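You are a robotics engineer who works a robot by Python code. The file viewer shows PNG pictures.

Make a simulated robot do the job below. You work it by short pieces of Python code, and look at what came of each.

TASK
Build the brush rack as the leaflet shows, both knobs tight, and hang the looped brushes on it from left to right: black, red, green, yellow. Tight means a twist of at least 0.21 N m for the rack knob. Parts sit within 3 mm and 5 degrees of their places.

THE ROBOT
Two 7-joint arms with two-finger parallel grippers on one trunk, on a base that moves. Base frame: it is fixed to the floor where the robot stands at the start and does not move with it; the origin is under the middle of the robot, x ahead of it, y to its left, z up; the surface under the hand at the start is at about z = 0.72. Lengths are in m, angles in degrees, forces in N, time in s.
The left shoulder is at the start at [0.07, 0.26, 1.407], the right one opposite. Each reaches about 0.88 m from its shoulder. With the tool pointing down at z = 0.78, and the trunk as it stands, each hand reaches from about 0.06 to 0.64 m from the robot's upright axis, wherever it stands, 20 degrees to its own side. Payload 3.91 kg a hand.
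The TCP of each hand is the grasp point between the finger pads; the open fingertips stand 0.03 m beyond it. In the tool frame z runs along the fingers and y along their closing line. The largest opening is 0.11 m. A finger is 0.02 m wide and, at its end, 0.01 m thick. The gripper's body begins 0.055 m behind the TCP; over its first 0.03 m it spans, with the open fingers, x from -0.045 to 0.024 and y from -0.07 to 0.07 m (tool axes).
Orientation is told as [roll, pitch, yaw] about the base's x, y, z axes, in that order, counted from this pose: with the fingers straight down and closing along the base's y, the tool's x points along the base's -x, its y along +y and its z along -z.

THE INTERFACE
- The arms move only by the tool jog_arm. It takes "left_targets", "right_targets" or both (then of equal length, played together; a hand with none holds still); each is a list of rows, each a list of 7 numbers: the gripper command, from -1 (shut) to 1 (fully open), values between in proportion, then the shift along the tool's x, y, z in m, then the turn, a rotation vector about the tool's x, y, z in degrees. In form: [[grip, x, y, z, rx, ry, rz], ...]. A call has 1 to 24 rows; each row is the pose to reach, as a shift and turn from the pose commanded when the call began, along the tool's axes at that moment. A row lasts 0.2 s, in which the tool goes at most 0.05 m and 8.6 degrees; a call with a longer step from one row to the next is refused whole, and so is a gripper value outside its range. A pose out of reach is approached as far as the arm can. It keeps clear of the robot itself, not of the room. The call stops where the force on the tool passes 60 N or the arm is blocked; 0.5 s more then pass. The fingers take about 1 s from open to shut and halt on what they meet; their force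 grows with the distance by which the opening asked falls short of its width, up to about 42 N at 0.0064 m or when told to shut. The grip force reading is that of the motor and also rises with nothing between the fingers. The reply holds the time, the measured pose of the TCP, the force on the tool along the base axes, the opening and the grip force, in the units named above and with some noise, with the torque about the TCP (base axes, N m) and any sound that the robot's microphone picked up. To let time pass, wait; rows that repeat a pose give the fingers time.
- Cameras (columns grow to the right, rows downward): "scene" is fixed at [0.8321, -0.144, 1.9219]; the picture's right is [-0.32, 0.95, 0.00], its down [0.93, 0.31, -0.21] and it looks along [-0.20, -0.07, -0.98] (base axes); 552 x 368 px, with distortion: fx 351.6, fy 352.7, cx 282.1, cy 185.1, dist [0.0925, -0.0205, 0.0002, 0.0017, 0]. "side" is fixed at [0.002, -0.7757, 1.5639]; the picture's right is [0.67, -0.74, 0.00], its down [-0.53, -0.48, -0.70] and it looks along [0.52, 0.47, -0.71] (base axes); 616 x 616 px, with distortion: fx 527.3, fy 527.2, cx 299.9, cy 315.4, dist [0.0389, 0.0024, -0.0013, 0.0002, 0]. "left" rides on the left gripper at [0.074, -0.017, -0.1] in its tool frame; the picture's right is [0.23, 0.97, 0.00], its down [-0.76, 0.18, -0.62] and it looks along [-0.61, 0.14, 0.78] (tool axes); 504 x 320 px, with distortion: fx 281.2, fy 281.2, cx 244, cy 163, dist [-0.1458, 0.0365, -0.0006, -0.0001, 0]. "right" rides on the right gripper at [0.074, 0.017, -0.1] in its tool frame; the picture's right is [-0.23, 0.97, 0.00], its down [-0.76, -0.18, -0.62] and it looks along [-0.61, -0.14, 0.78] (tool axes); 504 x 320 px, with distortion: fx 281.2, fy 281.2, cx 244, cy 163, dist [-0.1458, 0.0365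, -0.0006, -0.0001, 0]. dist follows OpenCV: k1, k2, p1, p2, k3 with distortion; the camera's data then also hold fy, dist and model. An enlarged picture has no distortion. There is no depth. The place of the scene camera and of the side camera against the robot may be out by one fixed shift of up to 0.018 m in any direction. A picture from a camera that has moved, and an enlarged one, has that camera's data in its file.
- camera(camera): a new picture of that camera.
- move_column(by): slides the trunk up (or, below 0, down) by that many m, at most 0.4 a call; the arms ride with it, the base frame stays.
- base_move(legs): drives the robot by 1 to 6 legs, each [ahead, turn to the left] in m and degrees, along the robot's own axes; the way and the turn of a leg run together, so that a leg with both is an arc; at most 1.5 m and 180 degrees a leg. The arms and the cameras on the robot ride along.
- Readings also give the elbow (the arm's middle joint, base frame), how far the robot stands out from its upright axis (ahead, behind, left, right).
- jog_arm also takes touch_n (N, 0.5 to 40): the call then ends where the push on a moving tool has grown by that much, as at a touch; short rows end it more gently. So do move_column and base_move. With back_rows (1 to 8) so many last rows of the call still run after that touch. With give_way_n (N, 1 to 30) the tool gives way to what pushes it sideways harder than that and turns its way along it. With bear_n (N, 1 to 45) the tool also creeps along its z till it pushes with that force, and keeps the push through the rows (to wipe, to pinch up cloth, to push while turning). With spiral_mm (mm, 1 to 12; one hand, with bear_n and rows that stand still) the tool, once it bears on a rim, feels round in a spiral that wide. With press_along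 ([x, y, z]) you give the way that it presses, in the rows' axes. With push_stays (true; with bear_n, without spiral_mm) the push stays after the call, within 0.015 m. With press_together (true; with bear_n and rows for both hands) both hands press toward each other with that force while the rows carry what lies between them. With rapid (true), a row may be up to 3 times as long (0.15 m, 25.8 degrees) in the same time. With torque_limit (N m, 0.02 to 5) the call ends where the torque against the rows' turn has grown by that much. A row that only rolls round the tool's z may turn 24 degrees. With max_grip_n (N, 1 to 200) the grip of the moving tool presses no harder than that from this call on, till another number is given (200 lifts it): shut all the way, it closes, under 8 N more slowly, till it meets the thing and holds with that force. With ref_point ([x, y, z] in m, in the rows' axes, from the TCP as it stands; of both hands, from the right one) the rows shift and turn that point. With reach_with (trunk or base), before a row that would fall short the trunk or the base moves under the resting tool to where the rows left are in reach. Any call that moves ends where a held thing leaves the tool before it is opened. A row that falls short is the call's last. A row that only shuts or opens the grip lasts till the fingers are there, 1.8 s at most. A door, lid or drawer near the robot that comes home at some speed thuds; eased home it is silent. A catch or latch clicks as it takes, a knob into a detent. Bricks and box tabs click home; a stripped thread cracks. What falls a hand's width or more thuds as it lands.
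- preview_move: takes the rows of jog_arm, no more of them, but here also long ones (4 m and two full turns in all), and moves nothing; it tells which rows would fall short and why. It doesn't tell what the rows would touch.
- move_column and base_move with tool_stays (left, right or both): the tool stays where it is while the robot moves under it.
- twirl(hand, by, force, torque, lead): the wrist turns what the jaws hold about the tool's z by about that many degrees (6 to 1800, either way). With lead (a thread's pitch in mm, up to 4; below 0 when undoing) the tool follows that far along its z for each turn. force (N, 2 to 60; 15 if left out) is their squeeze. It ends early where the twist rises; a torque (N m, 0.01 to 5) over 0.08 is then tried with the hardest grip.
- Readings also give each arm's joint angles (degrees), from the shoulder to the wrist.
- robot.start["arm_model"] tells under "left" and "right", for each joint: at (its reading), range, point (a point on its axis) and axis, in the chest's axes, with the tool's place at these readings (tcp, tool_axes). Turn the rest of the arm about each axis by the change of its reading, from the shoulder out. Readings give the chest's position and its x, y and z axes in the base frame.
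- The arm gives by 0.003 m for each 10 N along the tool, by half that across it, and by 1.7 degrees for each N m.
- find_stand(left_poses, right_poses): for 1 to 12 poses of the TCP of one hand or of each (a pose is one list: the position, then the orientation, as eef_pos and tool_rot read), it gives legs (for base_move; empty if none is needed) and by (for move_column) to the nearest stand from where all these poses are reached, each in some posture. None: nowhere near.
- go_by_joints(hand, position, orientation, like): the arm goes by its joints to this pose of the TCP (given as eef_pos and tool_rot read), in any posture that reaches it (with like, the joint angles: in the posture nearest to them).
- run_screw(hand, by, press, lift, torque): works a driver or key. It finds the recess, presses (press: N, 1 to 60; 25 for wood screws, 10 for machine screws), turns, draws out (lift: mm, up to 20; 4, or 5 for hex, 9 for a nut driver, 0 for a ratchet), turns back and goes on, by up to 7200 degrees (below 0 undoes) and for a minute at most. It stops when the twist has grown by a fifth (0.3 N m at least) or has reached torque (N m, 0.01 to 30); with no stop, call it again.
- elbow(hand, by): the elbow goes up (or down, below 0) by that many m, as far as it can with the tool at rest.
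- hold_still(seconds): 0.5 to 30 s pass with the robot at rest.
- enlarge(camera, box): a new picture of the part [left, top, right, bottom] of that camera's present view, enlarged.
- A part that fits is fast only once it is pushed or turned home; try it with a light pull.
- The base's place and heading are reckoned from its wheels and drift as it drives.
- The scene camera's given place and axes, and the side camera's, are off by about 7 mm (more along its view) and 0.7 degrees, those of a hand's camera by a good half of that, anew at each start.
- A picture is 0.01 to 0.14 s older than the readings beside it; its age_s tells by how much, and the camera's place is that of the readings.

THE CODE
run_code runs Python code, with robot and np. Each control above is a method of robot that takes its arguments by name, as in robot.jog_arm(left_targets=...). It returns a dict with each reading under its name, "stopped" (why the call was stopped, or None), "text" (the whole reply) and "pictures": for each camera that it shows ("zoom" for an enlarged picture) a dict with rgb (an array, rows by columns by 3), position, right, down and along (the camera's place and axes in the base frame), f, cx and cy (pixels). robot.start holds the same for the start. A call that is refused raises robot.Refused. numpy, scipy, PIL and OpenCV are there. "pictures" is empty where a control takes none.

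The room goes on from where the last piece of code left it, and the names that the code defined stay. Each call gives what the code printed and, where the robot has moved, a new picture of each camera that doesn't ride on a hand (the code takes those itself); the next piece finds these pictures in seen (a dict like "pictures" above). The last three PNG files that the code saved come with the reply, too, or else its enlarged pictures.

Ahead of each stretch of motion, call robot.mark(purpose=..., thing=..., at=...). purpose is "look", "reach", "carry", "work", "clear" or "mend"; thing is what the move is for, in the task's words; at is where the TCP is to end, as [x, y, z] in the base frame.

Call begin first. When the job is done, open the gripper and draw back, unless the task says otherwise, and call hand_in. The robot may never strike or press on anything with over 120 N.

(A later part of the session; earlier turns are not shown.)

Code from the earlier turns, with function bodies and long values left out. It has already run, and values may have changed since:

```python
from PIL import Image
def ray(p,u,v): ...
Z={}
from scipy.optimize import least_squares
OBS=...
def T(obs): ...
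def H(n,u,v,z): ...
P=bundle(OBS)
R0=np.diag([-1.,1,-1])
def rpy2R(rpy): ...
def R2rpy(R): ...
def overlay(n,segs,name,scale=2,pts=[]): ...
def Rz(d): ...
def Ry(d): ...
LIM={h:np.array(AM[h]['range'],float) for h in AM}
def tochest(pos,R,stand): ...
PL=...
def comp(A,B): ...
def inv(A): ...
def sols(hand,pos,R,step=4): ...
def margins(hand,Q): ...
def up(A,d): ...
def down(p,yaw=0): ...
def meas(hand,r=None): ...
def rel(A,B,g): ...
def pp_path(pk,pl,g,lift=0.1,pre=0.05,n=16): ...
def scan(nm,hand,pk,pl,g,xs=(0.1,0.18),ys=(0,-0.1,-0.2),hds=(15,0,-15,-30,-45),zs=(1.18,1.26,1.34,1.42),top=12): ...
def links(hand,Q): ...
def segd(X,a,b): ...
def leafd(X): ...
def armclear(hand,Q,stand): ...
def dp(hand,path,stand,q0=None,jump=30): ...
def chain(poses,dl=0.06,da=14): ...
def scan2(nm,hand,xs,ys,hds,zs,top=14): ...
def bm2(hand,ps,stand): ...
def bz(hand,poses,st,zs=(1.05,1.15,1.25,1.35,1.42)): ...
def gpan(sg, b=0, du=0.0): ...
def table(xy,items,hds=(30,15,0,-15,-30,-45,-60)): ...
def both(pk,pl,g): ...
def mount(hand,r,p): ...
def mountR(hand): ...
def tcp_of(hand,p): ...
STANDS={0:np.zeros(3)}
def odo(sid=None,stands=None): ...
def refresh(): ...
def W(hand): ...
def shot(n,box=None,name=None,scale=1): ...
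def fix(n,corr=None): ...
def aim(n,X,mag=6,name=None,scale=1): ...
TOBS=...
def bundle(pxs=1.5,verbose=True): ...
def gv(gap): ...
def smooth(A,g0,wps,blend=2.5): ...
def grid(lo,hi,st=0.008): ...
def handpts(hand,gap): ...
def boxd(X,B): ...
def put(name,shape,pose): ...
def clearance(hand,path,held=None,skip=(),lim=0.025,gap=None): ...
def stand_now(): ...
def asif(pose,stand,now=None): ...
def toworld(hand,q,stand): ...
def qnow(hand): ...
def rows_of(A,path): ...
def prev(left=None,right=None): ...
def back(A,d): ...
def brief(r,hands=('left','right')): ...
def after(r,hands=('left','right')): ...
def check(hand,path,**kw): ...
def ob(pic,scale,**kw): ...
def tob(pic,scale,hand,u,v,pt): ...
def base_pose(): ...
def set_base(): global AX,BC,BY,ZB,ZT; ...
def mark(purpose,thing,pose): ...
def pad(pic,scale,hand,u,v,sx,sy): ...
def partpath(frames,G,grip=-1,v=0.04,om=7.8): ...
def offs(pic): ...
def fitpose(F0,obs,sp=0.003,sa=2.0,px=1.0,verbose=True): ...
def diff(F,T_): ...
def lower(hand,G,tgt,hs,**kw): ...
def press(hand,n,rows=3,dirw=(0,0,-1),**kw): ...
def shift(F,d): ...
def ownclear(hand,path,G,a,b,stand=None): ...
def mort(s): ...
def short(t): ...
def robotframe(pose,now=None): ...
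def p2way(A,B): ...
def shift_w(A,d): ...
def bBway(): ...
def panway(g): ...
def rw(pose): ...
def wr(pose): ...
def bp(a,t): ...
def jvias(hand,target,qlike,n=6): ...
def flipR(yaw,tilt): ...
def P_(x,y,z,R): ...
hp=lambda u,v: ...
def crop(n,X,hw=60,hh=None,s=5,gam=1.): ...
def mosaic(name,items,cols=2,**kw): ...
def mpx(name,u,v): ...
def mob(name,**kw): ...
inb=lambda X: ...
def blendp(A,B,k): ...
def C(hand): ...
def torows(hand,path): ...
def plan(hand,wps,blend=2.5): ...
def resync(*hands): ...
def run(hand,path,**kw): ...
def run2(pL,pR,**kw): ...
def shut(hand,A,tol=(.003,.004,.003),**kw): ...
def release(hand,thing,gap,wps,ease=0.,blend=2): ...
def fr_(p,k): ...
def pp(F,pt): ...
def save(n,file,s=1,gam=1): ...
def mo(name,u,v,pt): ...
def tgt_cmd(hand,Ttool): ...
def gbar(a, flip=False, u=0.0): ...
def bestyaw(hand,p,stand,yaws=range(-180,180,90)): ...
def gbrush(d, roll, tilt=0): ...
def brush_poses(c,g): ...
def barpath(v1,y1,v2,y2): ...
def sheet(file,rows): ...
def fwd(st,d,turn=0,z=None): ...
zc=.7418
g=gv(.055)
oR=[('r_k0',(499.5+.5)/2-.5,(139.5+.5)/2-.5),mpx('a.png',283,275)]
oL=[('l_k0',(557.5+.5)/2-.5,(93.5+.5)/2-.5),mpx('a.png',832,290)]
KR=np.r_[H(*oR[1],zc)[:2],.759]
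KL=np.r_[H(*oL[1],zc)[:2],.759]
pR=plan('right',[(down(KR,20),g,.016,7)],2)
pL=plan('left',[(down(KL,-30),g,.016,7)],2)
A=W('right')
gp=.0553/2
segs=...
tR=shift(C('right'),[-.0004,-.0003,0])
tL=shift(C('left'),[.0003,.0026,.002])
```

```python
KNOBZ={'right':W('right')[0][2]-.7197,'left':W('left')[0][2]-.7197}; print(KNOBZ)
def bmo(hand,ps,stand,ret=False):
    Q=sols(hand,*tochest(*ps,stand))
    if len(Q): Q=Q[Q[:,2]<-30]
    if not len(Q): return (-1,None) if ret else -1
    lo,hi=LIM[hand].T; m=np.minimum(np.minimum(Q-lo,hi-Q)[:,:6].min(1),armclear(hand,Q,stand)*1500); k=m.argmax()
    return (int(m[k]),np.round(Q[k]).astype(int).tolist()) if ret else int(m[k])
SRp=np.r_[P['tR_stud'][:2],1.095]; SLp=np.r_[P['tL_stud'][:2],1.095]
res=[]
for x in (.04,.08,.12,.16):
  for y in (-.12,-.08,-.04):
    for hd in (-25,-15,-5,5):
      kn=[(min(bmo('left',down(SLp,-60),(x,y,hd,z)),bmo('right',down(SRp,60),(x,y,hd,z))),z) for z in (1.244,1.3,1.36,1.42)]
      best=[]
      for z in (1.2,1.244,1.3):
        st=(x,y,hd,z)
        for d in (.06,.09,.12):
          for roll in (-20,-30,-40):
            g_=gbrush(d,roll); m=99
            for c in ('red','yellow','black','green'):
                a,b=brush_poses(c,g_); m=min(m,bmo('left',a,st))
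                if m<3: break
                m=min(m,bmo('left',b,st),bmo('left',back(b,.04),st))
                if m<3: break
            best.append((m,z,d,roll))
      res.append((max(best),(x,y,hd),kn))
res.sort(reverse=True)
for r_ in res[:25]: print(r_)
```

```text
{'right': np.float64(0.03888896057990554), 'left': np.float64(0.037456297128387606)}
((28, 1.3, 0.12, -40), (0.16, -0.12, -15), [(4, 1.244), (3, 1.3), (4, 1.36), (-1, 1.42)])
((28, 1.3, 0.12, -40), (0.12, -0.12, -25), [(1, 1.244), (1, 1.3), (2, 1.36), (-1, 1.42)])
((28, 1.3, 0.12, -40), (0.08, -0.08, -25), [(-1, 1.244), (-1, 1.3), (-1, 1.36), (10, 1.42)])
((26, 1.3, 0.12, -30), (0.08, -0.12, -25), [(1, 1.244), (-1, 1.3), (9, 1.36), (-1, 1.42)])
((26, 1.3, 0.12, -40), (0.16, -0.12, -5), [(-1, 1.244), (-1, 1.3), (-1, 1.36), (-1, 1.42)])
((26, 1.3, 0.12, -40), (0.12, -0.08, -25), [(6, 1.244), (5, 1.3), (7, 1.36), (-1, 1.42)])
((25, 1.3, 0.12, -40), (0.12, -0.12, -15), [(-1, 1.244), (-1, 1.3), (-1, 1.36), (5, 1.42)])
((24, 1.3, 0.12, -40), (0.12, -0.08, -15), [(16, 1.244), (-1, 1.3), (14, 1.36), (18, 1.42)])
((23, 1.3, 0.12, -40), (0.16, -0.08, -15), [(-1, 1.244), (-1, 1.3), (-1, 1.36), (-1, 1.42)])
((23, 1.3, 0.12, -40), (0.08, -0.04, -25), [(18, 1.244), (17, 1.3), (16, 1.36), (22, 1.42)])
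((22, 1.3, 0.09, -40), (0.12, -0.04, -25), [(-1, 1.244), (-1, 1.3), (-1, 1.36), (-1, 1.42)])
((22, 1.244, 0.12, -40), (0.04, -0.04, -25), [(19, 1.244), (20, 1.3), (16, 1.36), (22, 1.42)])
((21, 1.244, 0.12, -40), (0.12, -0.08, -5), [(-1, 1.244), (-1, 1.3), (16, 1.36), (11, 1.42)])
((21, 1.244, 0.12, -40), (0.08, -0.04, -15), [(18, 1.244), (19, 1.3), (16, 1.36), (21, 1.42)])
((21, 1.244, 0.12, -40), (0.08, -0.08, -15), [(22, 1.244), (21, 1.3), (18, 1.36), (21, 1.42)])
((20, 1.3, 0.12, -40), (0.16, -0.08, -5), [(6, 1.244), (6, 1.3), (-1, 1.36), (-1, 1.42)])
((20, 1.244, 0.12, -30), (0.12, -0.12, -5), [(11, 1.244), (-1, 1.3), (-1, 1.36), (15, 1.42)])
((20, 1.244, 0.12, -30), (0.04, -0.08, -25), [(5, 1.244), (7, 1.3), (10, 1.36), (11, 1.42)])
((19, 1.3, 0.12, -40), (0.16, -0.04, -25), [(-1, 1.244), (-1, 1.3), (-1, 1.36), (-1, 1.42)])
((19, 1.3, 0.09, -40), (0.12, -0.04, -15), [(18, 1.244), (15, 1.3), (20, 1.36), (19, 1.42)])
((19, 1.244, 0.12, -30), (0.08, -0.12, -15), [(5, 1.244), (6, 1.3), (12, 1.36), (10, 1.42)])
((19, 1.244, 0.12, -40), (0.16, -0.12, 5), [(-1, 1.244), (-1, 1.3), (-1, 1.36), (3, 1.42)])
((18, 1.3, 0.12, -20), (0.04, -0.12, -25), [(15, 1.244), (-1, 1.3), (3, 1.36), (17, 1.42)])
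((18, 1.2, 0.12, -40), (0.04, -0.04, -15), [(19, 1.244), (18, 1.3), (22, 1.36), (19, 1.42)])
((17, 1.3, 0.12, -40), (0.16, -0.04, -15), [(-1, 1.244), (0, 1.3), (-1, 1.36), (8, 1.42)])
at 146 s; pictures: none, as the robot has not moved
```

```python
g_=gbrush(.115,-28); res=[]
for x in (.04,.06,.08,.1):
  for y in (-.10,-.08,-.06,-.04):
    for hd in (-22,-17,-12,-7):
      for z in (1.2,1.244,1.28):
        st=(x,y,hd,z); m=99; mh=99
        for c in ('red','yellow','black','green'):
            a,b=brush_poses(c,g_); m=min(m,bmo('left',a,st)); mh=min(mh,bmo('left',b,st),bmo('left',back(b,.04),st))
        kn=min(bmo('left',down(SLp,-60),st),bmo('right',down(SRp,60),st))
        res.append((min(m,mh,kn+3),m,mh,kn,st))
res.sort(reverse=True)
for r_ in res[:12]: print(r_)
st=res[0][-1]
for c in ('black','yellow'):
    a,b=brush_poses(c,g_); print(c,bmo('left',a,st,1),bmo('left',b,st,1))
print(bmo('left',down(SLp,-60),st,1),bmo('right',down(SRp,60),st,1))
for z in (1.244,1.34,1.42):
  for h,p in (('left',down(SLp,-60)),('right',down(SRp,60))):
    s_=st[:3]+(z,); Q=sols(h,*tochest(*p,s_),step=8); print(z,h,[(np.round(q).astype(int).tolist(),int(c*1000)) for q,c in zip(Q,armclear(h,Q,s_))])
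```

```text
(20, 25, 20, 21, (0.06, -0.1, -17, 1.244))
(19, 37, 19, 17, (0.06, -0.08, -22, 1.244))
(19, 35, 19, 18, (0.08, -0.1, -17, 1.244))
(19, 35, 19, 17, (0.06, -0.1, -22, 1.244))
(19, 27, 19, 21, (0.04, -0.08, -22, 1.244))
(19, 26, 19, 19, (0.08, -0.1, -12, 1.244))
(19, 25, 21, 16, (0.06, -0.1, -22, 1.28))
(19, 25, 19, 16, (0.04, -0.1, -22, 1.244))
(18, 29, 18, 17, (0.04, -0.06, -22, 1.244))
(18, 28, 18, 17, (0.06, -0.08, -17, 1.244))
(17, 35, 17, 15, (0.1, -0.1, -12, 1.244))
(17, 20, 18, 14, (0.04, -0.06, -22, 1.28))
black (34, [70, 32, -113, 36, -40, 39, 124]) (23, [-15, 18, -47, 120, 37, -6, -4])
yellow (38, [68, 40, -105, 42, -45, 35, 116]) (21, [9, -1, -75, 95, 63, -11, -4])
(22, [127, 21, -119, 121, -60, 22, 144]) (21, [126, 8, -125, 101, -54, 30, 104])
1.244 left [([142, 8, -146, 122, -28, 25, 148], 88)]
1.244 right [([120, 12, -114, 100, -68, 26, 100], 110), ([131, 5, -135, 103, -42, 32, 108], 84)]
1.34 left []
1.34 right [([108, 12, -115, 100, -67, 14, 100], 119), ([120, 4, -136, 102, -42, 21, 108], 95)]
1.42 left [([101, 20, -121, 117, -62, -2, 140], 141)]
1.42 right [([88, 14, -99, 93, -80, -2, 92], 127), ([102, 8, -124, 97, -57, 8, 100], 115), ([111, 1, -142, 99, -36, 14, 108], 95)]
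at 146 s; pictures: none, as the robot has not moved
```

```python
st=stand_now(); S3=fwd(fwd(st,-.2),-.05,-26); print(np.round(S3,3))
hR=rw(asif(down(np.r_[P['tR_stud'][:2],1.125],140),S3)); hL=rw(asif(down(np.r_[P['tL_stud'][:2],1.125],-80),S3))
print(np.round(hR[0],3),np.round(R2rpy(hR[1])),np.round(hL[0],3),np.round(R2rpy(hL[1])))
cR,cL=C('right'),C('left')
pR=plan('right',[(up(cR,.03),-1,.025,8),(down(cR[0]+[-.04,0,.2],55),-1,.048,8.3),(down(cR[0]+[-.08,.12,.33],95),-1,.048,8.3),(hR,-1,.048,8.3)],2.5)
pL=plan('left',[(up(cL,.03),-1,.025,8),(down(cL[0]+[-.05,0,.2],-38),-1,.035,8.3),(hL,-1,.025,8.3)],2.5)
print(len(pR),len(pL))
GK={h:(np.array([0,0,KNOBZ[h]]),R0) for h in KNOBZ}
print(clearance('right',pR,held=('knob',GK['right']),skip=('knR',),gap=.026,lim=.06),'|',clearance('left',pL,held=('knob',GK['left']),skip=('knL',),gap=.026,lim=.06))
n=max(len(pL),len(pR)); ext=lambda p:[wr(x[0]) for x in (p+[p[-1]]*n)[:n]]
print(short(prev(right=ext(pR)[-22:]+[wr(up(hR,-.055))],left=ext(pL)[-22:]+[wr(up(hL,-.055))])))
print(dp('right',[wr(p[0]) for p in pR],st,qnow('right'),40)[0],dp('left',[wr(p[0]) for p in pL],st,qnow('left'),40)[0])
```

```text
[  0.061  -0.068 -16.8     1.244]
[ 0.844 -0.09   1.125] [  0.   0. 166.] [0.736 0.157 1.125] [  0.   0. -54.]
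22 19
finger-table 13.6mm@0; body-wall 46.2mm@0; wrist-wall 33.5mm@0; held-table 4.7mm@0; finger-leaflet 57.8mm@9; held-leaflet 48.4mm@9; cam-wall 57.8mm@21; | finger-table 12.4mm@0; wrist-wall 59.7mm@0; held-table 4.9mm@0;
OK
-1 16.4
at 146 s; pictures: scene, side
```

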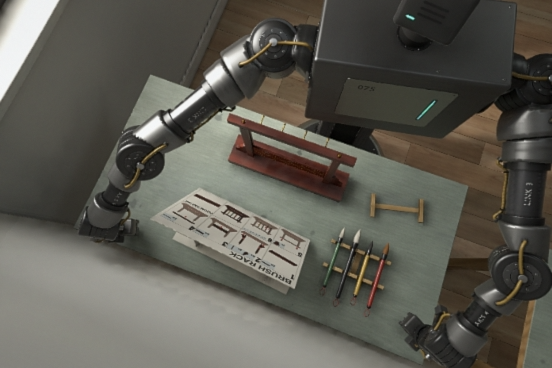

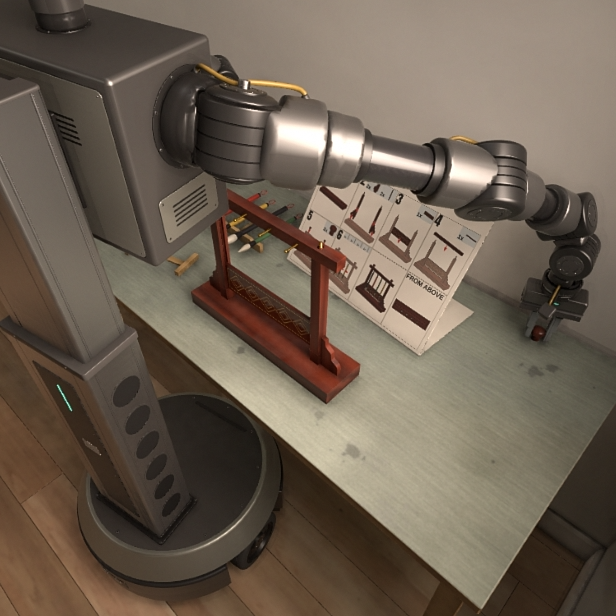

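```python
for p in pR[::2]+[pR[-1]]:
    Q=sols('right',*tochest(*wr(p[0]),st),step=1); Qo=Q[Q[:,2]<-30]; m=margins('right',Qo); k=m.argmax()
    print(np.round(p[0][0],2),len(Qo),len(Q)-len(Qo),np.round(Qo[k]).astype(int),int(m[k]),int(armclear('right',Qo,st).min()*1000))
```

```text
[ 0.89 -0.64  0.76] 37 126 [  69   48 -120   28  -51   30   74] 26 5
[ 0.89 -0.64  0.81] 61 218 [  78   56 -120   44  -56   22   70] 27 71
[ 0.87 -0.64  0.89] 25 87 [  95   65 -125   61  -64   16   57] 20 108
[ 0.85 -0.63  0.96] 19 84 [ 113   69 -133   72  -73   14   44] 11 144
[ 0.83 -0.58  1.02] 4 67 [ 129   70 -140   86  -79   13   38] 5 169
[ 0.82 -0.53  1.07] 1 47 [ 140   67 -143   98  -83   16   33] 1 187
[ 0.82 -0.45  1.09] 2 29 [ 139   61 -137  108  -81   20   33] 3 195
[ 0.82 -0.36  1.1 ] 3 18 [ 137   49 -137  114  -71   23   35] 10 186
[ 0.83 -0.27  1.11] 5 7 [ 133   37 -131  114  -65   25   33] 16 153
[ 0.84 -0.17  1.12] 10 0 [ 130   24 -127  109  -61   28   27] 20 112
[ 0.84 -0.1   1.12] 16 0 [ 128   14 -123  101  -61   32   19] 23 82
[ 0.84 -0.09  1.12] 17 0 [ 128   13 -124  100  -60   32   18] 23 76
at 146 s; pictures: none, as the robot has not moved
```

```python
def lean(p,yaw,a,dirdeg): return np.array(p,float),Rz(dirdeg)@Ry(-a)@Rz(-dirdeg)@rpy2R([0,0,yaw])
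pR=plan('right',[(up(cR,.03),-1,.025,8),(lean(cR[0]+[-.02,0,.2],55,14,-20),-1,.048,8.4),(lean(cR[0]+[-.03,.12,.33],95,24,-10),-1,.048,8.4),(lean([.86,-.3,1.115],135,15,0),-1,.048,8.4),(hR,-1,.048,8.4)],2.5)
for p in pR[::2]+[pR[-1]]:
    Q=sols('right',*tochest(*wr(p[0]),st),step=1); Qo=Q[Q[:,2]<-30]; m=margins('right',Qo); k=m.argmax()
    print(np.round(p[0][0],2),np.round(Qo[k]).astype(int),int(m[k]),int(armclear('right',Qo,st).min()*1000))
print(len(pR),clearance('right',pR,held=('knob',GK['right']),skip=('knR',),gap=.026,lim=.06))
n=max(len(pL),len(pR)); print(short(prev(right=ext(pR)[-23:]+[wr(up(hR,-.055))],left=ext(pL)[-23:]+[wr(up(hL,-.055))])))
```

```text
[ 0.89 -0.64  0.76] [  69   48 -120   28  -51   30   74] 26 5
[ 0.89 -0.64  0.81] [  78   58 -118   47  -55   18   71] 29 68
[ 0.88 -0.64  0.89] [  94   69 -121   69  -59    6   61] 25 96
[ 0.87 -0.63  0.96] [ 113   76 -127   83  -65   -1   49] 19 126
[ 0.87 -0.58  1.02] [ 124   78 -127   96  -72   -6   42] 12 148
[ 0.86 -0.53  1.07] [ 134   77 -128  108  -77   -7   37] 6 163
[ 0.86 -0.45  1.1 ] [ 138   68 -132  116  -75   -2   36] 9 173
[ 0.86 -0.36  1.11] [ 133   56 -126  119  -73    3   35] 11 196
[ 0.86 -0.27  1.12] [ 132   41 -127  118  -67   11   32] 17 158
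[ 0.85 -0.17  1.12] [ 129   27 -123  111  -64   21   26] 19 116
[ 0.85 -0.1   1.12] [ 128   15 -123  102  -61   31   19] 23 82
[ 0.84 -0.09  1.12] [ 128   13 -124  100  -60   32   18] 23 76
22 finger-table 13.7mm@0; body-wall 46.2mm@0; wrist-wall 33.5mm@0; held-table 4.9mm@0; finger-leaflet 55.3mm@9; held-leaflet 53.0mm@10; cam-wall 57.8mm@21;
OK
at 146 s; pictures: scene, side
```

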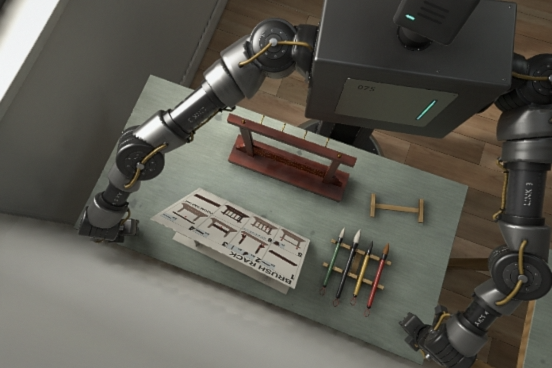

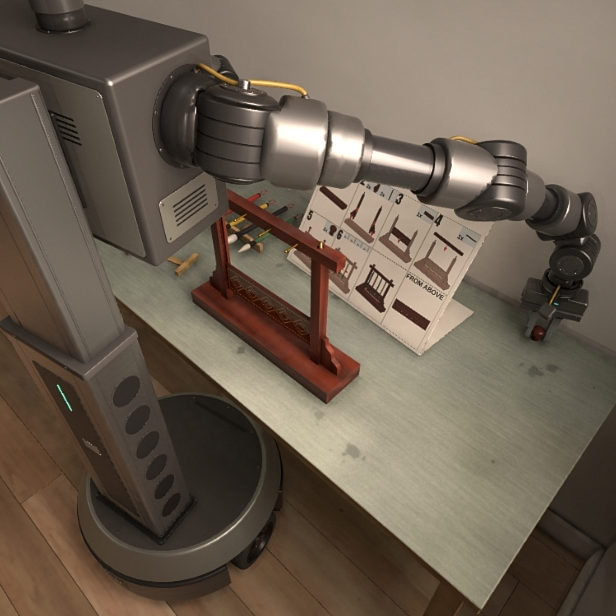

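```python
pR=plan('right',[(up(cR,.03),-1,.025,8),(lean(cR[0]+[-.03,0,.2],55,14,30),-1,.048,8.4),(lean(cR[0]+[-.05,.12,.32],95,24,45),-1,.048,8.4),(lean([.85,-.3,1.11],135,15,55),-1,.048,8.4),(hR,-1,.048,8.4)],2.5)
mm=[]
for p in pR:
    Q=sols('right',*tochest(*wr(p[0]),st),step=1); Qo=Q[Q[:,2]<-30]; mm.append(int(margins('right',Qo).max()))
print(mm); print(len(pR),clearance('right',pR,held=('knob',GK['right']),skip=('knR',),gap=.026,lim=.06))
n=max(len(pL),len(pR)); t=short(prev(right=ext(pR)[-23:]+[wr(up(hR,-.055))],left=ext(pL)[-23:]+[wr(up(hL,-.055))])); print(t)
assert t=='OK' and min(mm)>8
mark('carry','knobs',hR); r=run2(pL,pR); print(r['right_elbow'],r['left_elbow'],r['stands out'])
```

```text
[26, 29, 29, 28, 26, 23, 20, 16, 13, 10, 9, 11, 10, 13, 18, 20, 21, 20, 22, 22, 23, 23]
22 finger-table 13.7mm@0; body-wall 46.2mm@0; wrist-wall 33.5mm@0; held-table 4.8mm@0; held-leaflet 37.3mm@9; finger-leaflet 43.4mm@9; cam-wall 57.8mm@21;
OK
t=151.0 stopped=None
 left pos [0.7331, 0.157, 1.1253] rot [0.4, 0.1, -54.4] F [0.6, -0.1, 0.5] T [-0.01, -0.04, 0.03] gap 0.0259 gf 41.8 q [124.2, 19.4, -107.7, 117.2, -70.2, 25.6, 124.0]
 right pos [0.8457, -0.0909, 1.1272] rot [-0.2, 0.3, 165.8] F [0.5, 0.6, 0.4] T [0.06, -0.01, 0.0] gap 0.0259 gf 41.6 q [123.4, 15.7, -114.3, 99.8, -70.1, 28.9, 15.5] 
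 stand [0.3075, -0.0395, 9.2] 1.245 {"left joints allow a turn about the tool's z of": [300.0, -50.0], "right joints allow a turn about the tool's z of": [160.0, -200.0]}
[0.7439, -0.3076, 1.4379] [0.628, 0.3732, 1.4429] [0.606, 0.284, 0.425, 0.404]
at 151 s; pictures: scene, side
```

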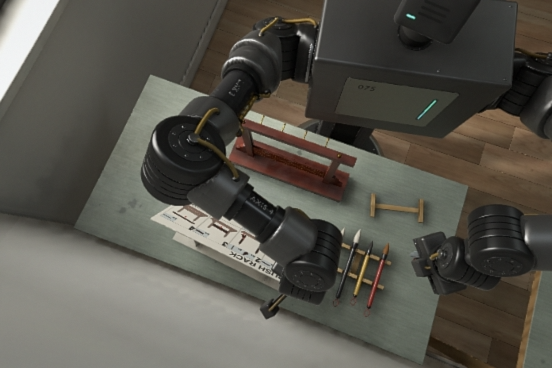

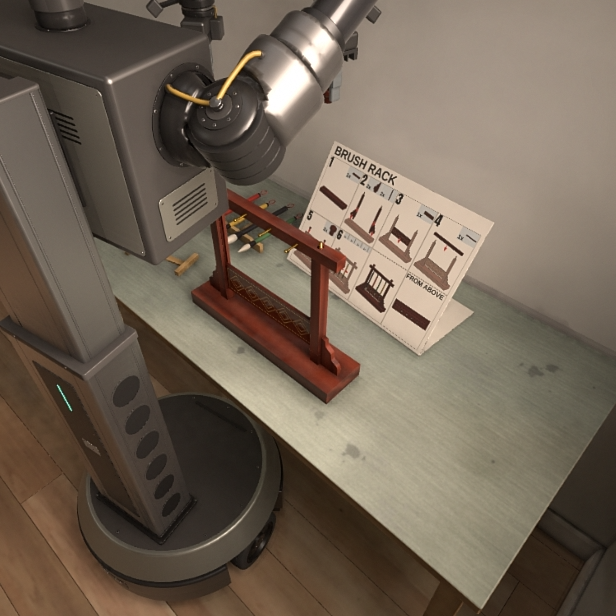

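```python
aim('sd_b3R',pp(PL['bar'],(-.12,0,.01)),6)
mark('carry','knobs',down(np.r_[P['tR_stud'][:2],1.125],140))
r=robot.base_move(legs=[[-.2,0],[-.05,-26]]); SID=4; STANDS[4]=STANDS[3].copy(); after(r); resync()
shot('r_s0'); shot('l_s0')
mosaic('a.png',[('sd_b3R',P['tR_stud']),('sc_b3R',P['tR_stud']),('sd_b3L',P['tL_stud']),('sc_b3L',P['tL_stud'])],hw=45,s=5,gam=.7)
Image.fromarray(np.hstack([Z['r_s0']['rgb'],Z['l_s0']['rgb']])).resize((1512,480),Image.LANCZOS).save('b.png')
aim('sd_s0R',P['tR_stud']+[0,0,.02],6); aim('sd_s0L',P['tL_stud']+[0,0,.02],6); aim('sc_s0R',P['tR_stud']+[0,0,.02],6); aim('sc_s0L',P['tL_stud']+[0,0,.02],6)
sheet('c.png',[['sd_s0R','sd_s0L'],['sc_s0R','sc_s0L']])
```

```text
t=154.0 stopped=None
 left pos [0.5358, -0.0787, 1.1246] rot [0.1, -0.0, -81.1] F [0.4, 0.2, -0.9] T [0.0, 0.02, 0.0] gap 0.0259 gf 41.7 q [124.1, 19.4, -107.7, 116.9, -70.2, 25.7, 123.8]
 right pos [0.5253, -0.3501, 1.1285] rot [-0.0, 0.3, 139.0] F [0.1, 0.4, -0.2] T [-0.02, 0.02, 0.03] gap 0.0259 gf 42.7 q [123.5, 15.7, -114.2, 99.7, -70.2, 29.0, 15.5] 
 stand [0.0693, -0.0679, -17.4] 1.2441
at 154 s; pictures: scene, side, a.png, b.png, c.png
```

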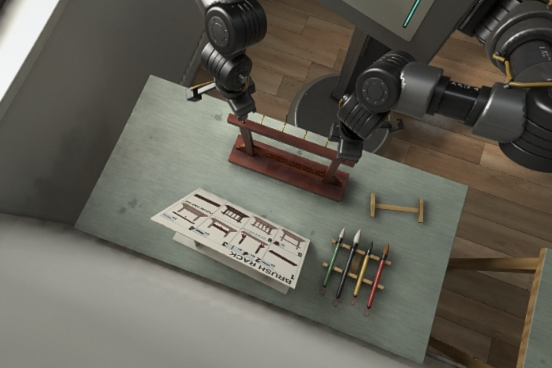

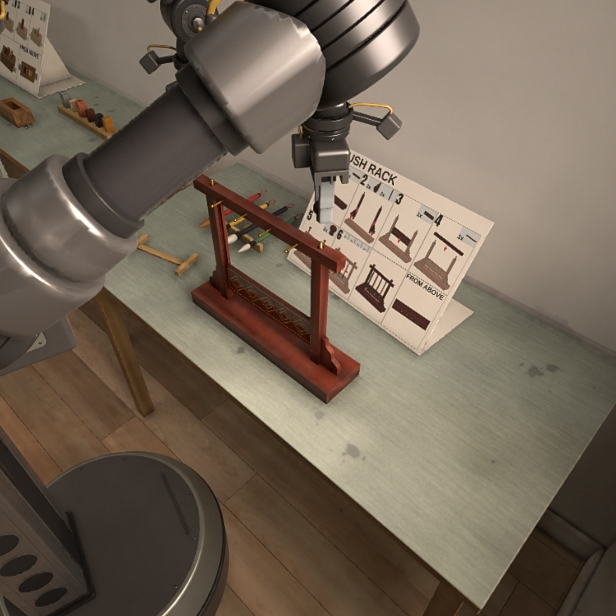

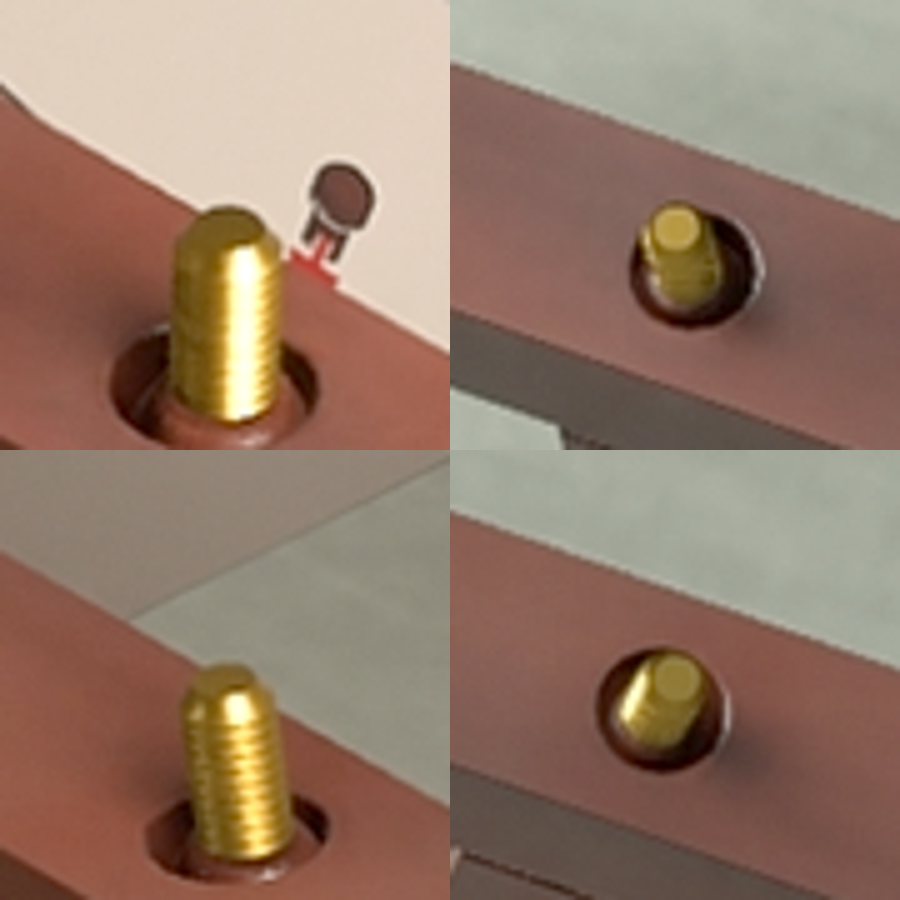

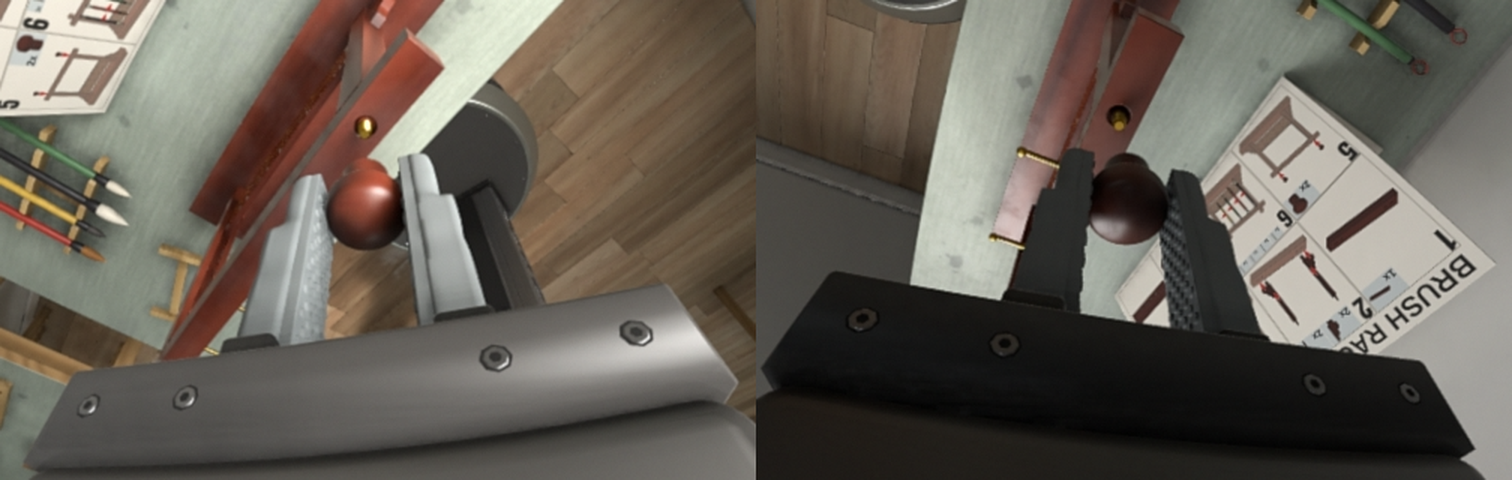

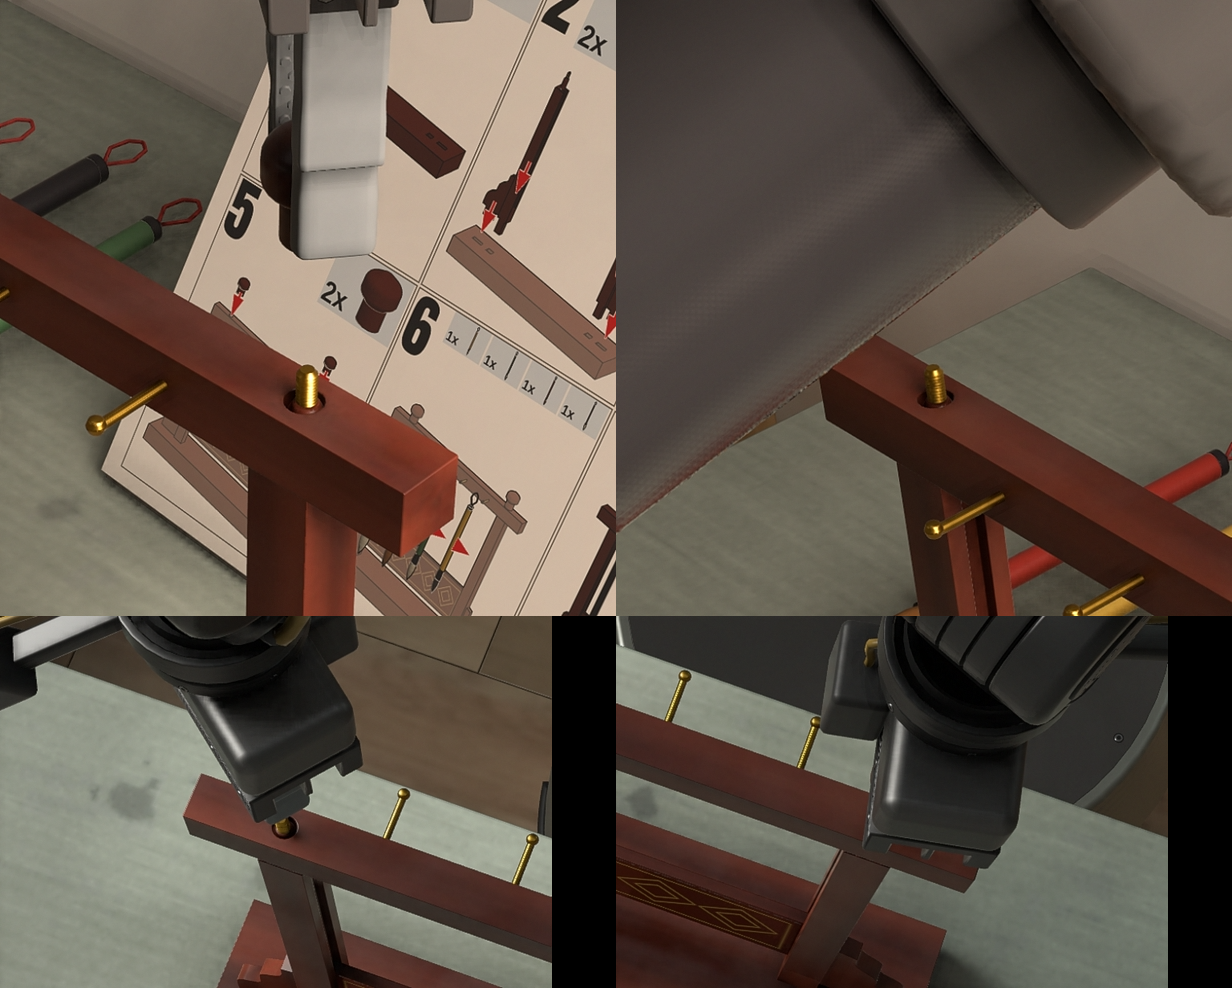

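```python
mob('a.png',tR_stud=[(228,227),(677,227)],tL_stud=[(224,680),(677,678)])
shot('r_s1',[180,0,348,176-69+0]) ; 
shot('r_s1',[160,10,412,170],'a.png',2); shot('l_s1',[130,5,382,165],'b.png',2)
shot('r_s2',[202,62,286,115]); shot('l_s2',[200,55,284,108])
shot('r_s3',[181,95,307,175]); shot('l_s3',[185,92,311,172])
M=Image.new('RGB',(1008,640))
for i,n in enumerate(('r_s2','l_s2','r_s3','l_s3')): M.paste(Image.fromarray(np.clip((Z[n]['rgb']/255.)**.7*265,0,255).astype(np.uint8)),(504*(i%2),320*(i//2))); print(Z[n]['rgb'].shape)
M.save('c.png')
```

```text
(319, 504, 3)
(319, 504, 3)
(319, 504, 3)
(319, 504, 3)
at 154 s; pictures: a.png, b.png, c.png
```

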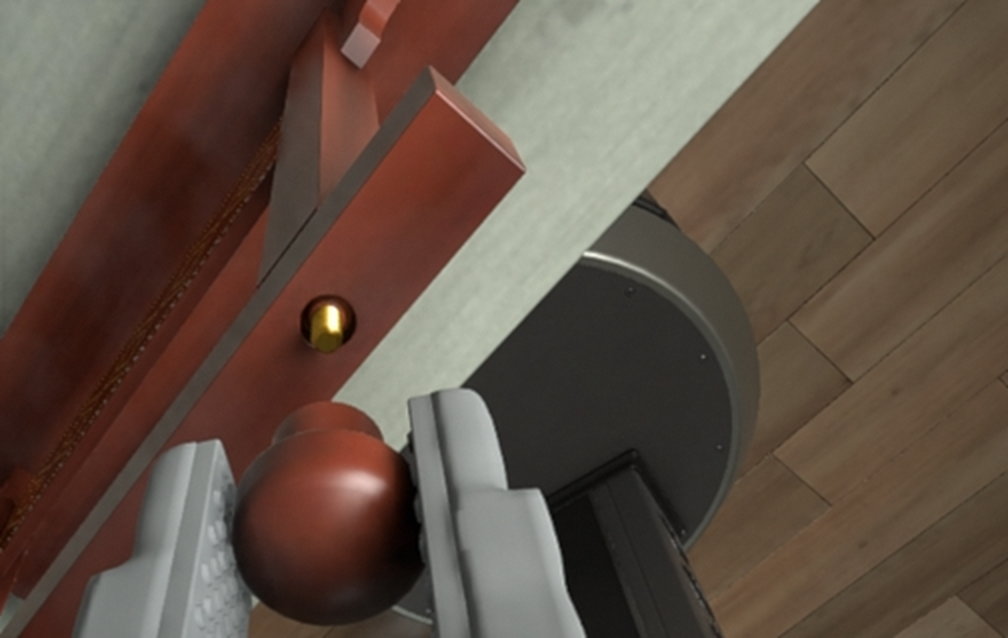

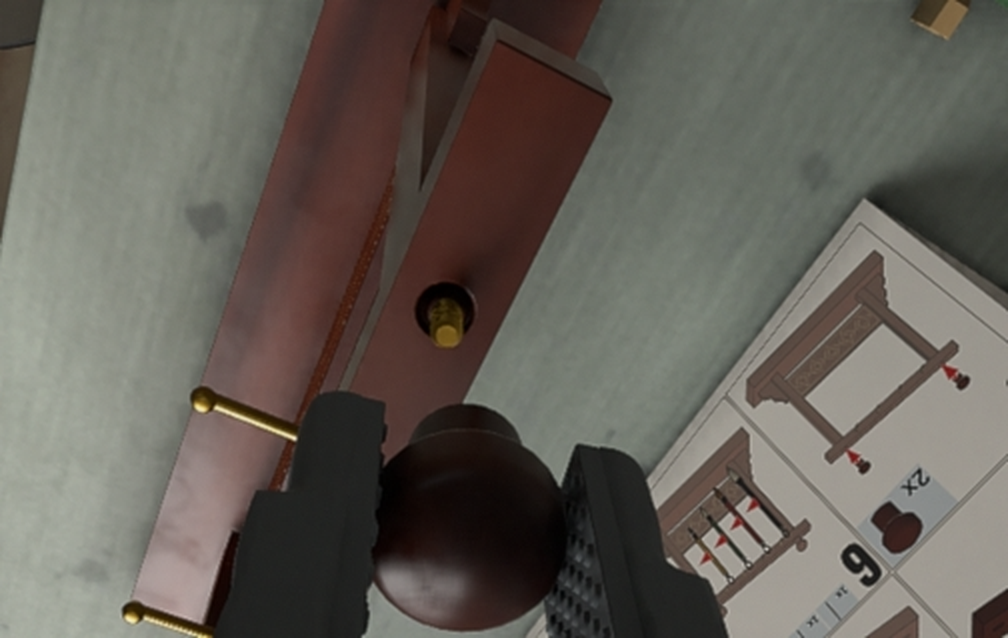

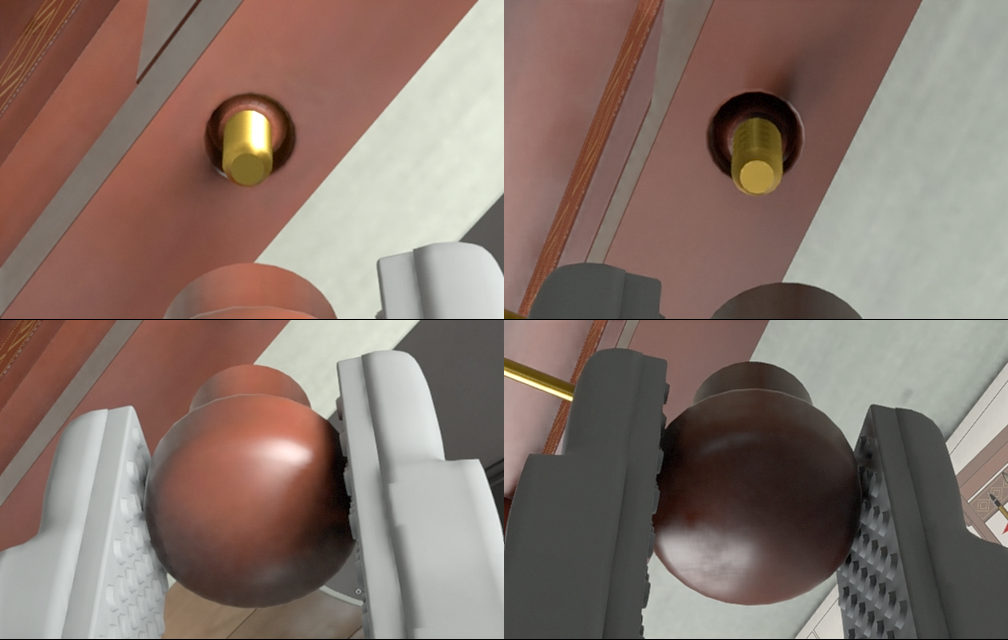

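```python
ob('r_s2',1,tR_stud=(247.5,168.5)); ob('l_s2',1,tL_stud=(253,177))
ob('sd_s0R',1,pg4=(95,426),bR_TN=(403,494),bR_TF=(458,456)); ob('sc_s0R',1,pg4=(404,178),pg3=(532,223),bR_TN=(201,158),bR_TF=(184,201))
ob('sd_b3L',1,bL_TN=(152,217),bL_TF=(207,189),pg1=(268,386),pg2=(407,470),pg3=(557,560)); ob('sc_b3L',1,bL_TN=(421,203),bL_TF=(405,247),pg1=(248,89),pg2=(117,43))
ob('r_s1',2,bR_TF=(437,90),bR_TN=(526,170)); ob('l_s1',2,pg1=(203,401),pg2=(132,613),bL_TN=(497,40),bL_TF=(612,100))
bundle()
for k in ('tR_stud','tL_stud','pg1','pg2','pg3','pg4','bR_TN','bL_TF'): print(k,np.round(P[k],4),np.round(PL['bar'][1].T@(P[k]-PL['bar'][0])*1000,1))
def tool_hit(h,n,u,v,z):
    A=comp(odo(Z[n]['sid']),Z[n]['hands'][h]); o,d=ray(fix(n),u,v); o=A[1].T@(o-A[0]); d=A[1].T@d; return o+d*(z-o[2])/d[2]
def circ(Pn):
    Pn=np.array(Pn)[:,:2]; s=least_squares(lambda x:np.r_[np.linalg.norm(Pn-x[:2],axis=1)-x[2],(x[2]-.0085)*.05],[0,0,.0085]); return s.x
for h,n,pts,n2,pts2,k,st_,hc in (('right','r_s3',[(250,44),(190,88),(308,82),(212,57),(288,56)],'r_s2',[(250,263),(167,316),(334,316)],'tR_stud',(247.5,168.5),(252,180)),('left','l_s3',[(250,41),(191,78),(308,80),(215,51),(286,52)],'l_s2',[(281,283),(212,317),(354,317)],'tL_stud',(253,177),(252,176))):
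    c=circ([tool_hit(h,n,u,v,KNOBZ[h]) for u,v in pts]+[tool_hit(h,n2,u,v,KNOBZ[h]) for u,v in pts2])
    A=W(h); X=H(n2,*st_,P[k][2])
    print(h,'foot',np.round(c*1000,2),'head',np.round(tool_hit(h,n,*hc,KNOBZ[h]-.0221)*1000,1),'stud in tool',np.round(A[1].T@(X-A[0])*1000,1),np.round(A[1].T@(P[k]-A[0])*1000,1))
```

```text
scene [1.2 6.8 2.7] [ 0.26  0.53 -0.23]
side [-0.3 -6.2  4.7] [-0.45 -0.17  0.49]
left [-3.  -0.2 -2.1] [0.06 0.44 0.01]
right [ 0.9 -3.1 -3.1] [-0.42 -0.18  0.22]
stands {0: (array([0., 0.]), np.float64(0.0)), 1: (array([ 2.7, -1.4]), np.float64(-0.27)), 2: (array([-0.7, -2.5]), np.float64(-0.4)), 3: (array([2.7, 0. ]), np.float64(-0.31)), 4: (array([0.7, 0.3]), np.float64(-0.21))} cost 1289.0
large: [('l16_a', 'BLN', [0.2, 1.2]), ('sc_post1', 'BRF', [-1.8, -1.7]), ('r0_a', 'BRF', [0.7, -0.6]), ('sc1_baseR', 'BRF', [-1.3, -1.6]), ('r16_a', 'BRF', [1.0, -0.6]), ('sc_baseL', 'mLb_NL', [-0.7, 0.4]), ('sc_baseL', 'mLb_FR', [-0.4, -1.0]), ('sc_baseL', 'mLp_FL', [-1.1, -0.1]), ('l26_a', 'mLp_NL', [0.4, -1.0]), ('l26_a', 'mLp_NR', [0.4, -1.1]), ('sc_baseL', 'mLp_FR', [-0.4, -1.2]), ('r1_a', 'mRb_FL', [0.3, 0.8]), ('sc1_baseR', 'mRb_FL', [-1.1, -0.9]), ('sc1_baseR', 'mRb_NL', [-1.0, -1.1]), ('sc_base', 'mRb_NR', [-1.2, -1.7]), ('r1_a', 'mRb_NR', [0.4, 0.7]), ('sc1_baseR', 'mRb_NR', [-1.0, -1.2]), ('r0_a', 'mRb_FR', [0.8, -0.3]), ('sc_base', 'mRb_FR', [-1.4, -1.2]), ('sc1_baseR', 'mRb_FR', [-0.7, -1.4]), ('r1_a', 'mRp_FL', [0.3, 0.8]), ('sc1_baseR', 'mRp_FL', [-0.8, -0.9]), ('sc1_baseR', 'mRp_FR', [-0.6, -1.5]), ('sc_post1', 'p1_ten_N', [-1.9, -2.4]), ('sc1_baseR', 'p1_ten_N', [-1.6, -2.5]), ('l2_a', 'p1_ten_N', [-1.3, -0.6]), ('sc_post1', 'p1_ten_F', [-2.1, -2.4]), ('r0_a', 'p1_ten_F', [0.3, -1.2]), ('sc1_baseR', 'p1_ten_F', [-1.7, -2.4]), ('l2_a', 'p1_ten_F',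 [-1.1, -0.4]), ('sc1_baseR', 'p1_sh_N', [-2.1, -2.1]), ('l2_a', 'p1_sh_N', [-1.1, -0.6]), ('sc_post1', 'p1_sh_F', [-1.6, -2.5]), ('r0_a', 'p1_sh_F', [0.3, -1.1]), ('sc1_baseR', 'p1_sh_F', [-1.8, -1.7]), ('l2_a', 'p1_sh_F', [-1.9, -0.6]), ('sc_barA', 'p2_ten_L', [27.0, 19.4]), ('r0_a', 'p2_ten_L', [-1.0, -0.6]), ('sc_barA', 'p2_ten_R', [25.0, 19.1]), ('r0_a', 'p2_ten_R', [-1.4, -1.6]), ('l0_a', 'green_tip', [-0.9, 0.4]), ('r1_b', 'green_tip', [0.4, -1.2]), ('l0_a', 'black_tip', [-1.2, 0.5]), ('r1_b', 'black_tip', [0.6, -0.8]), ('l0_a', 'yellow_tip', [-0.9, 0.9]), ('sc_barB', 'hole1', [30.2, 1.1]), ('r16_b', 'hole1', [-20.3, 16.1]), ('sd_post2b', 'peg1', [0.4, 0.8]), ('sc_barB', 'peg1', [43.8, 44.5]), ('r16_b', 'peg1', [-1.2, -0.6]), ('sc_barA', 'peg4', [18.5, 13.3]), ('l2_b', 'peg4', [2.5, 1.2]), ('r16_a', 'peg4', [-0.5, 0.9]), ('r16_b', 'peg4', [-0.6, 1.0]), ('sc_barA', 'peg3', [14.7, 19.0]), ('l2_b', 'peg3', [2.7, 0.9]), ('r16_b', 'peg3', [-0.5, 0.8]), ('sc_barA', 'peg2', [11.8, 23.0]), ('r16_b', 'peg2', [-1.2, -0.3]), ('l16_a', 'BLF', [0.0, 0.9]), ('l26_a', 'BLF', [-0.3, -1.1]), ('sc1_pan', 'pan_LF', [0.1, 1.1]), ('sc1_pan', 'd5_F', [0.1, 0.9]), ('sd_panel', 'd5_N', [0.2, 1.1]), ('sc1_pan', 'd4_N', [0.7, 0.6]), ('l30_a', 'pan_RN', [-0.3, 1.0]), ('l16_a', 'pan_RF', [0.6, 0.7]), ('l30_a', 'pan_RF', [-0.5, 1.4]), ('r1_a', 'BRN', [0.2, 1.3]), ('sc1_baseR', 'BRN', [-0.8, -1.5]), ('sc11_a', 'BRN', [-0.7, -1.5]), ('sc1_baseR', 'mRp_NR', [-0.6, -1.4]), ('sc1_baseR', 'mRp_NL', [-0.8, -1.0]), ('r1_a', 'BRNb', [0.1, 1.0]), ('sc_barA', 'p2_sh_L', [25.8, 21.5]), ('l2_b', 'p2_sh_R', [0.6, 0.6]), ('sc_barA', 'p2_sh_R', [23.9, 20.4]), ('l2_b', 'p2_gr_L', [0.9, 0.1]), ('sc_barA', 'p2_gr_L', [23.0, 24.5]), ('l2_b', 'p2_gr_R', [0.8, 0.2]), ('sc_barA', 'p2_gr_R', [21.0, 23.2]), ('l3_a',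 'bA_tenS', [-0.8, -0.3]), ('l_k0', 'knLc', [-1.8, 0.3]), ('sc_knR', 'knRc', [-1.4, 0.1]), ('r_k0', 'knRc', [0.2, -0.9]), ('sc_s0R', 'bR_TF', [-0.8, -0.4]), ('l0_f2', 'pad', [-0.3, -0.8]), ('sd_grip', 'pad', [-0.4, -1.0]), ('sd_grip', 'pad', [-1.1, -1.2]), ('sd1_fL', 'pad', [-0.5, 0.9]), ('sd1_fL', 'pad', [-0.5, 1.6]), ('sc17_a', 'pad', [-1.4, -0.2]), ('sc17_a', 'pad', [-1.6, 0.2])]
tR_stud [ 0.5252 -0.3458  1.0454] [-135.    -2.9   31.1]
tL_stud [ 0.5334 -0.0767  1.0459] [134.2  -2.3  31.6]
pg1 [ 0.4945 -0.1169  1.0254] [92.9 35.2 11.1]
pg2 [ 0.4925 -0.1786  1.0255] [31.1 35.2 11.2]
pg3 [ 0.491  -0.2406  1.0254] [-30.9  34.7  11.1]
pg4 [ 0.4889 -0.302   1.0246] [-92.4  34.8  10.3]
bR_TN [ 0.5126 -0.3895  1.0341] [-179.1    8.4   19.8]
bL_TF [ 0.5453 -0.0319  1.0349] [179.4 -12.8  20.6]
right foot [-1.37 -0.    8.71] head [-0.5  0.4 16.8] stud in tool [-3.  -0.7 83.1] [-3.2 -0.8 83.1]
left foot [-0.08  0.14  8.64] head [ 1.  -0.1 15.4] stud in tool [ 0.9 -3.  78.7] [ 0.5 -3.2 78.7]
at 154 s; pictures: none, as the robot has not moved
```

```python
for k in list(OBS):
    OBS[k]=[o for o in OBS[k] if o[0] not in ('sc_barA','sc_barB')]
    if len({o[0] for o in OBS[k]})<2: print('drop',k); del OBS[k]
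try: bundle()
except KeyError as e: print('key',e)
for k in ('tR_stud','tL_stud','pg1','pg2','pg3','pg4','bR_TN','bL_TF'): print(k,np.round(P[k],4),np.round(PL['bar'][1].T@(P[k]-PL['bar'][0])*1000,1))
KF={}
def knobfit():
  for h,n,pts,n2,pts2,k,st_,hc in (('right','r_s3',[(250,44),(190,88),(308,82),(212,57),(288,56)],'r_s2',[(250,263),(167,316),(334,316)],'tR_stud',(247.5,168.5),(252,180)),('left','l_s3',[(250,41),(191,78),(308,80),(215,51),(286,52)],'l_s2',[(281,283),(212,317),(354,317)],'tL_stud',(253,177),(252,176))):
    c=circ([tool_hit(h,n,u,v,KNOBZ[h]) for u,v in pts]+[tool_hit(h,n2,u,v,KNOBZ[h]) for u,v in pts2])
    A=W(h); X=H(n2,*st_,P[k][2]); KF[h]=(c,X)
    print(h,'foot',np.round(c*1000,2),'head',np.round(tool_hit(h,n,*hc,KNOBZ[h]-.0221)*1000,1),'stud in tool',np.round(A[1].T@(X-A[0])*1000,1),np.round(A[1].T@(P[k]-A[0])*1000,1))
knobfit()
```

```text
scene [ 8.7  5.8 -2. ] [ 0.25  0.15 -0.07]
side [-5.9 -5.2  2.2] [-0.4   0.1   0.36]
left [-2.7 -0.  -2. ] [0.12 0.32 0.02]
right [ 0.5 -2.9 -2.7] [-0.32 -0.09  0.18]
stands {0: (array([0., 0.]), np.float64(0.0)), 1: (array([ 2.4, -1.1]), np.float64(-0.04)), 2: (array([-0.3, -1.7]), np.float64(-0.37)), 3: (array([ 4., -1.]), np.float64(-0.3)), 4: (array([-1.1,  1.4]), np.float64(-0.47))} cost 82.0
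large: [('l16_a', 'BLN', [0.3, 1.4]), ('sc_baseL', 'mLb_FR', [-0.2, -1.0]), ('sc_baseL', 'mLp_FL', [-0.8, -0.0]), ('l26_a', 'mLp_NL', [0.4, -1.0]), ('l26_a', 'mLp_NR', [0.3, -1.1]), ('sc_baseL', 'mLp_FR', [-0.1, -1.0]), ('r1_a', 'p1_ten_N', [-0.5, 0.7]), ('r1_a', 'p1_ten_F', [-0.1, 1.0]), ('sc_post1', 'p1_sh_F', [-0.2, -0.8]), ('r1_a', 'p1_sh_F', [-0.6, 0.6]), ('r0_a', 'p2_ten_R', [-0.4, -0.9]), ('l0_a', 'yellow_tip', [-0.4, 1.2]), ('sd_panel', 'brL_tipF', [0.4, -0.7]), ('l16_a', 'BLF', [0.3, 1.2]), ('l26_a', 'BLF', [-0.4, -1.1]), ('sd_panel', 'd5_N', [0.3, 0.8]), ('l16_a', 'pan_RF', [1.0, 0.5]), ('l30_a', 'pan_RF', [-0.5, 1.2]), ('sd_panel', 'ln_RN', [-0.0, 0.9]), ('l16_a', 'ln_RN', [0.8, 0.4]), ('r1_a', 'BRN', [-0.2, 0.9]), ('r16_a', 'BRNb', [-0.7, -0.6]), ('l_k0', 'knLc', [-1.3, 0.7]), ('r_k0', 'knRc', [-0.1, -1.3]), ('l_s1', 'pg2', [0.8, 0.3]), ('l0_f2', 'pad', [-0.1, -0.8]), ('sd_grip', 'pad', [1.2, -0.7]), ('sd_grip', 'pad', [0.4, -0.8]), ('sd4_a', 'pad', [0.7, -0.7]), ('sc17_a', 'pad', [-0.7, -0.5]), ('sc17_a', 'pad', [-0.8, -0.2])]
tR_stud [ 0.5232 -0.3451  1.0465] [-134.4   -0.8   32.2]
tL_stud [ 0.532  -0.0752  1.0462] [135.7  -0.9  31.9]
pg1 [ 0.493  -0.1155  1.0255] [94.2 36.8 11.2]
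pg2 [ 0.4908 -0.1773  1.0257] [32.3 36.9 11.4]
pg3 [ 0.4892 -0.2397  1.026 ] [-30.1  36.6  11.7]
pg4 [ 0.4869 -0.3014  1.0256] [-91.8  36.9  11.3]
bR_TN [ 0.5105 -0.3888  1.0354] [-178.4   10.5   21.1]
bL_TF [ 0.5441 -0.0306  1.035 ] [180.7 -11.6  20.7]
right foot [-1.26 -0.17  8.69] head [-0.4  0.3 16.8] stud in tool [-2.3 -0.7 81.9] [-2.5 -0.6 81.9]
left foot [-0.13  0.09  8.65] head [ 0.9 -0.1 15.4] stud in tool [ 1.  -3.2 78.5] [ 0.9 -3.3 78.5]
at 154 s; pictures: none, as the robot has not moved
```

```python
def knob_pose(h,dz,yaw):
    c,X=KF[h]; R=rpy2R([0,0,yaw]); return X+[0,0,dz]-R@np.array([c[0],c[1],KNOBZ[h]]),R
def knob_err(h):
    c,X=KF[h]; e=pp(W(h),(c[0],c[1],KNOBZ[h]))-X; print('foot vs stud top mm',np.round(e*1000,2)); return e
print(np.round((C('right')[0]-W('right')[0])*1000,2))
path=[(knob_pose('right',dz,139),-1) for dz in (.032,.018,.009,.004)]
mark('carry','right knob',knob_pose('right',0,139)); r=run('right',path); e=knob_err('right')
aim('sd_s1R',P['tR_stud']+[0,0,.02],6,'a.png')
```

```text
[0. 0. 0.]
t=155.2 stopped=None
 right pos [0.523, -0.3471, 1.0891] rot [-0.2, 0.2, 138.9] F [-0.6, -0.3, 0.5] T [-0.03, 0.02, 0.02] gap 0.0259 gf 41.4 q [119.2, 15.8, -114.8, 101.2, -68.4, 24.1, 17.1] 
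 stand [0.0694, -0.0679, -17.4] 1.2451 {"right joints allow a turn about the tool's z of": [160.0, -200.0]}
 off target mm [-1.2 -0.9 -0.3]
foot vs stud top mm [-1.05 -0.93  3.67]
at 155 s; pictures: scene, side, a.png
```

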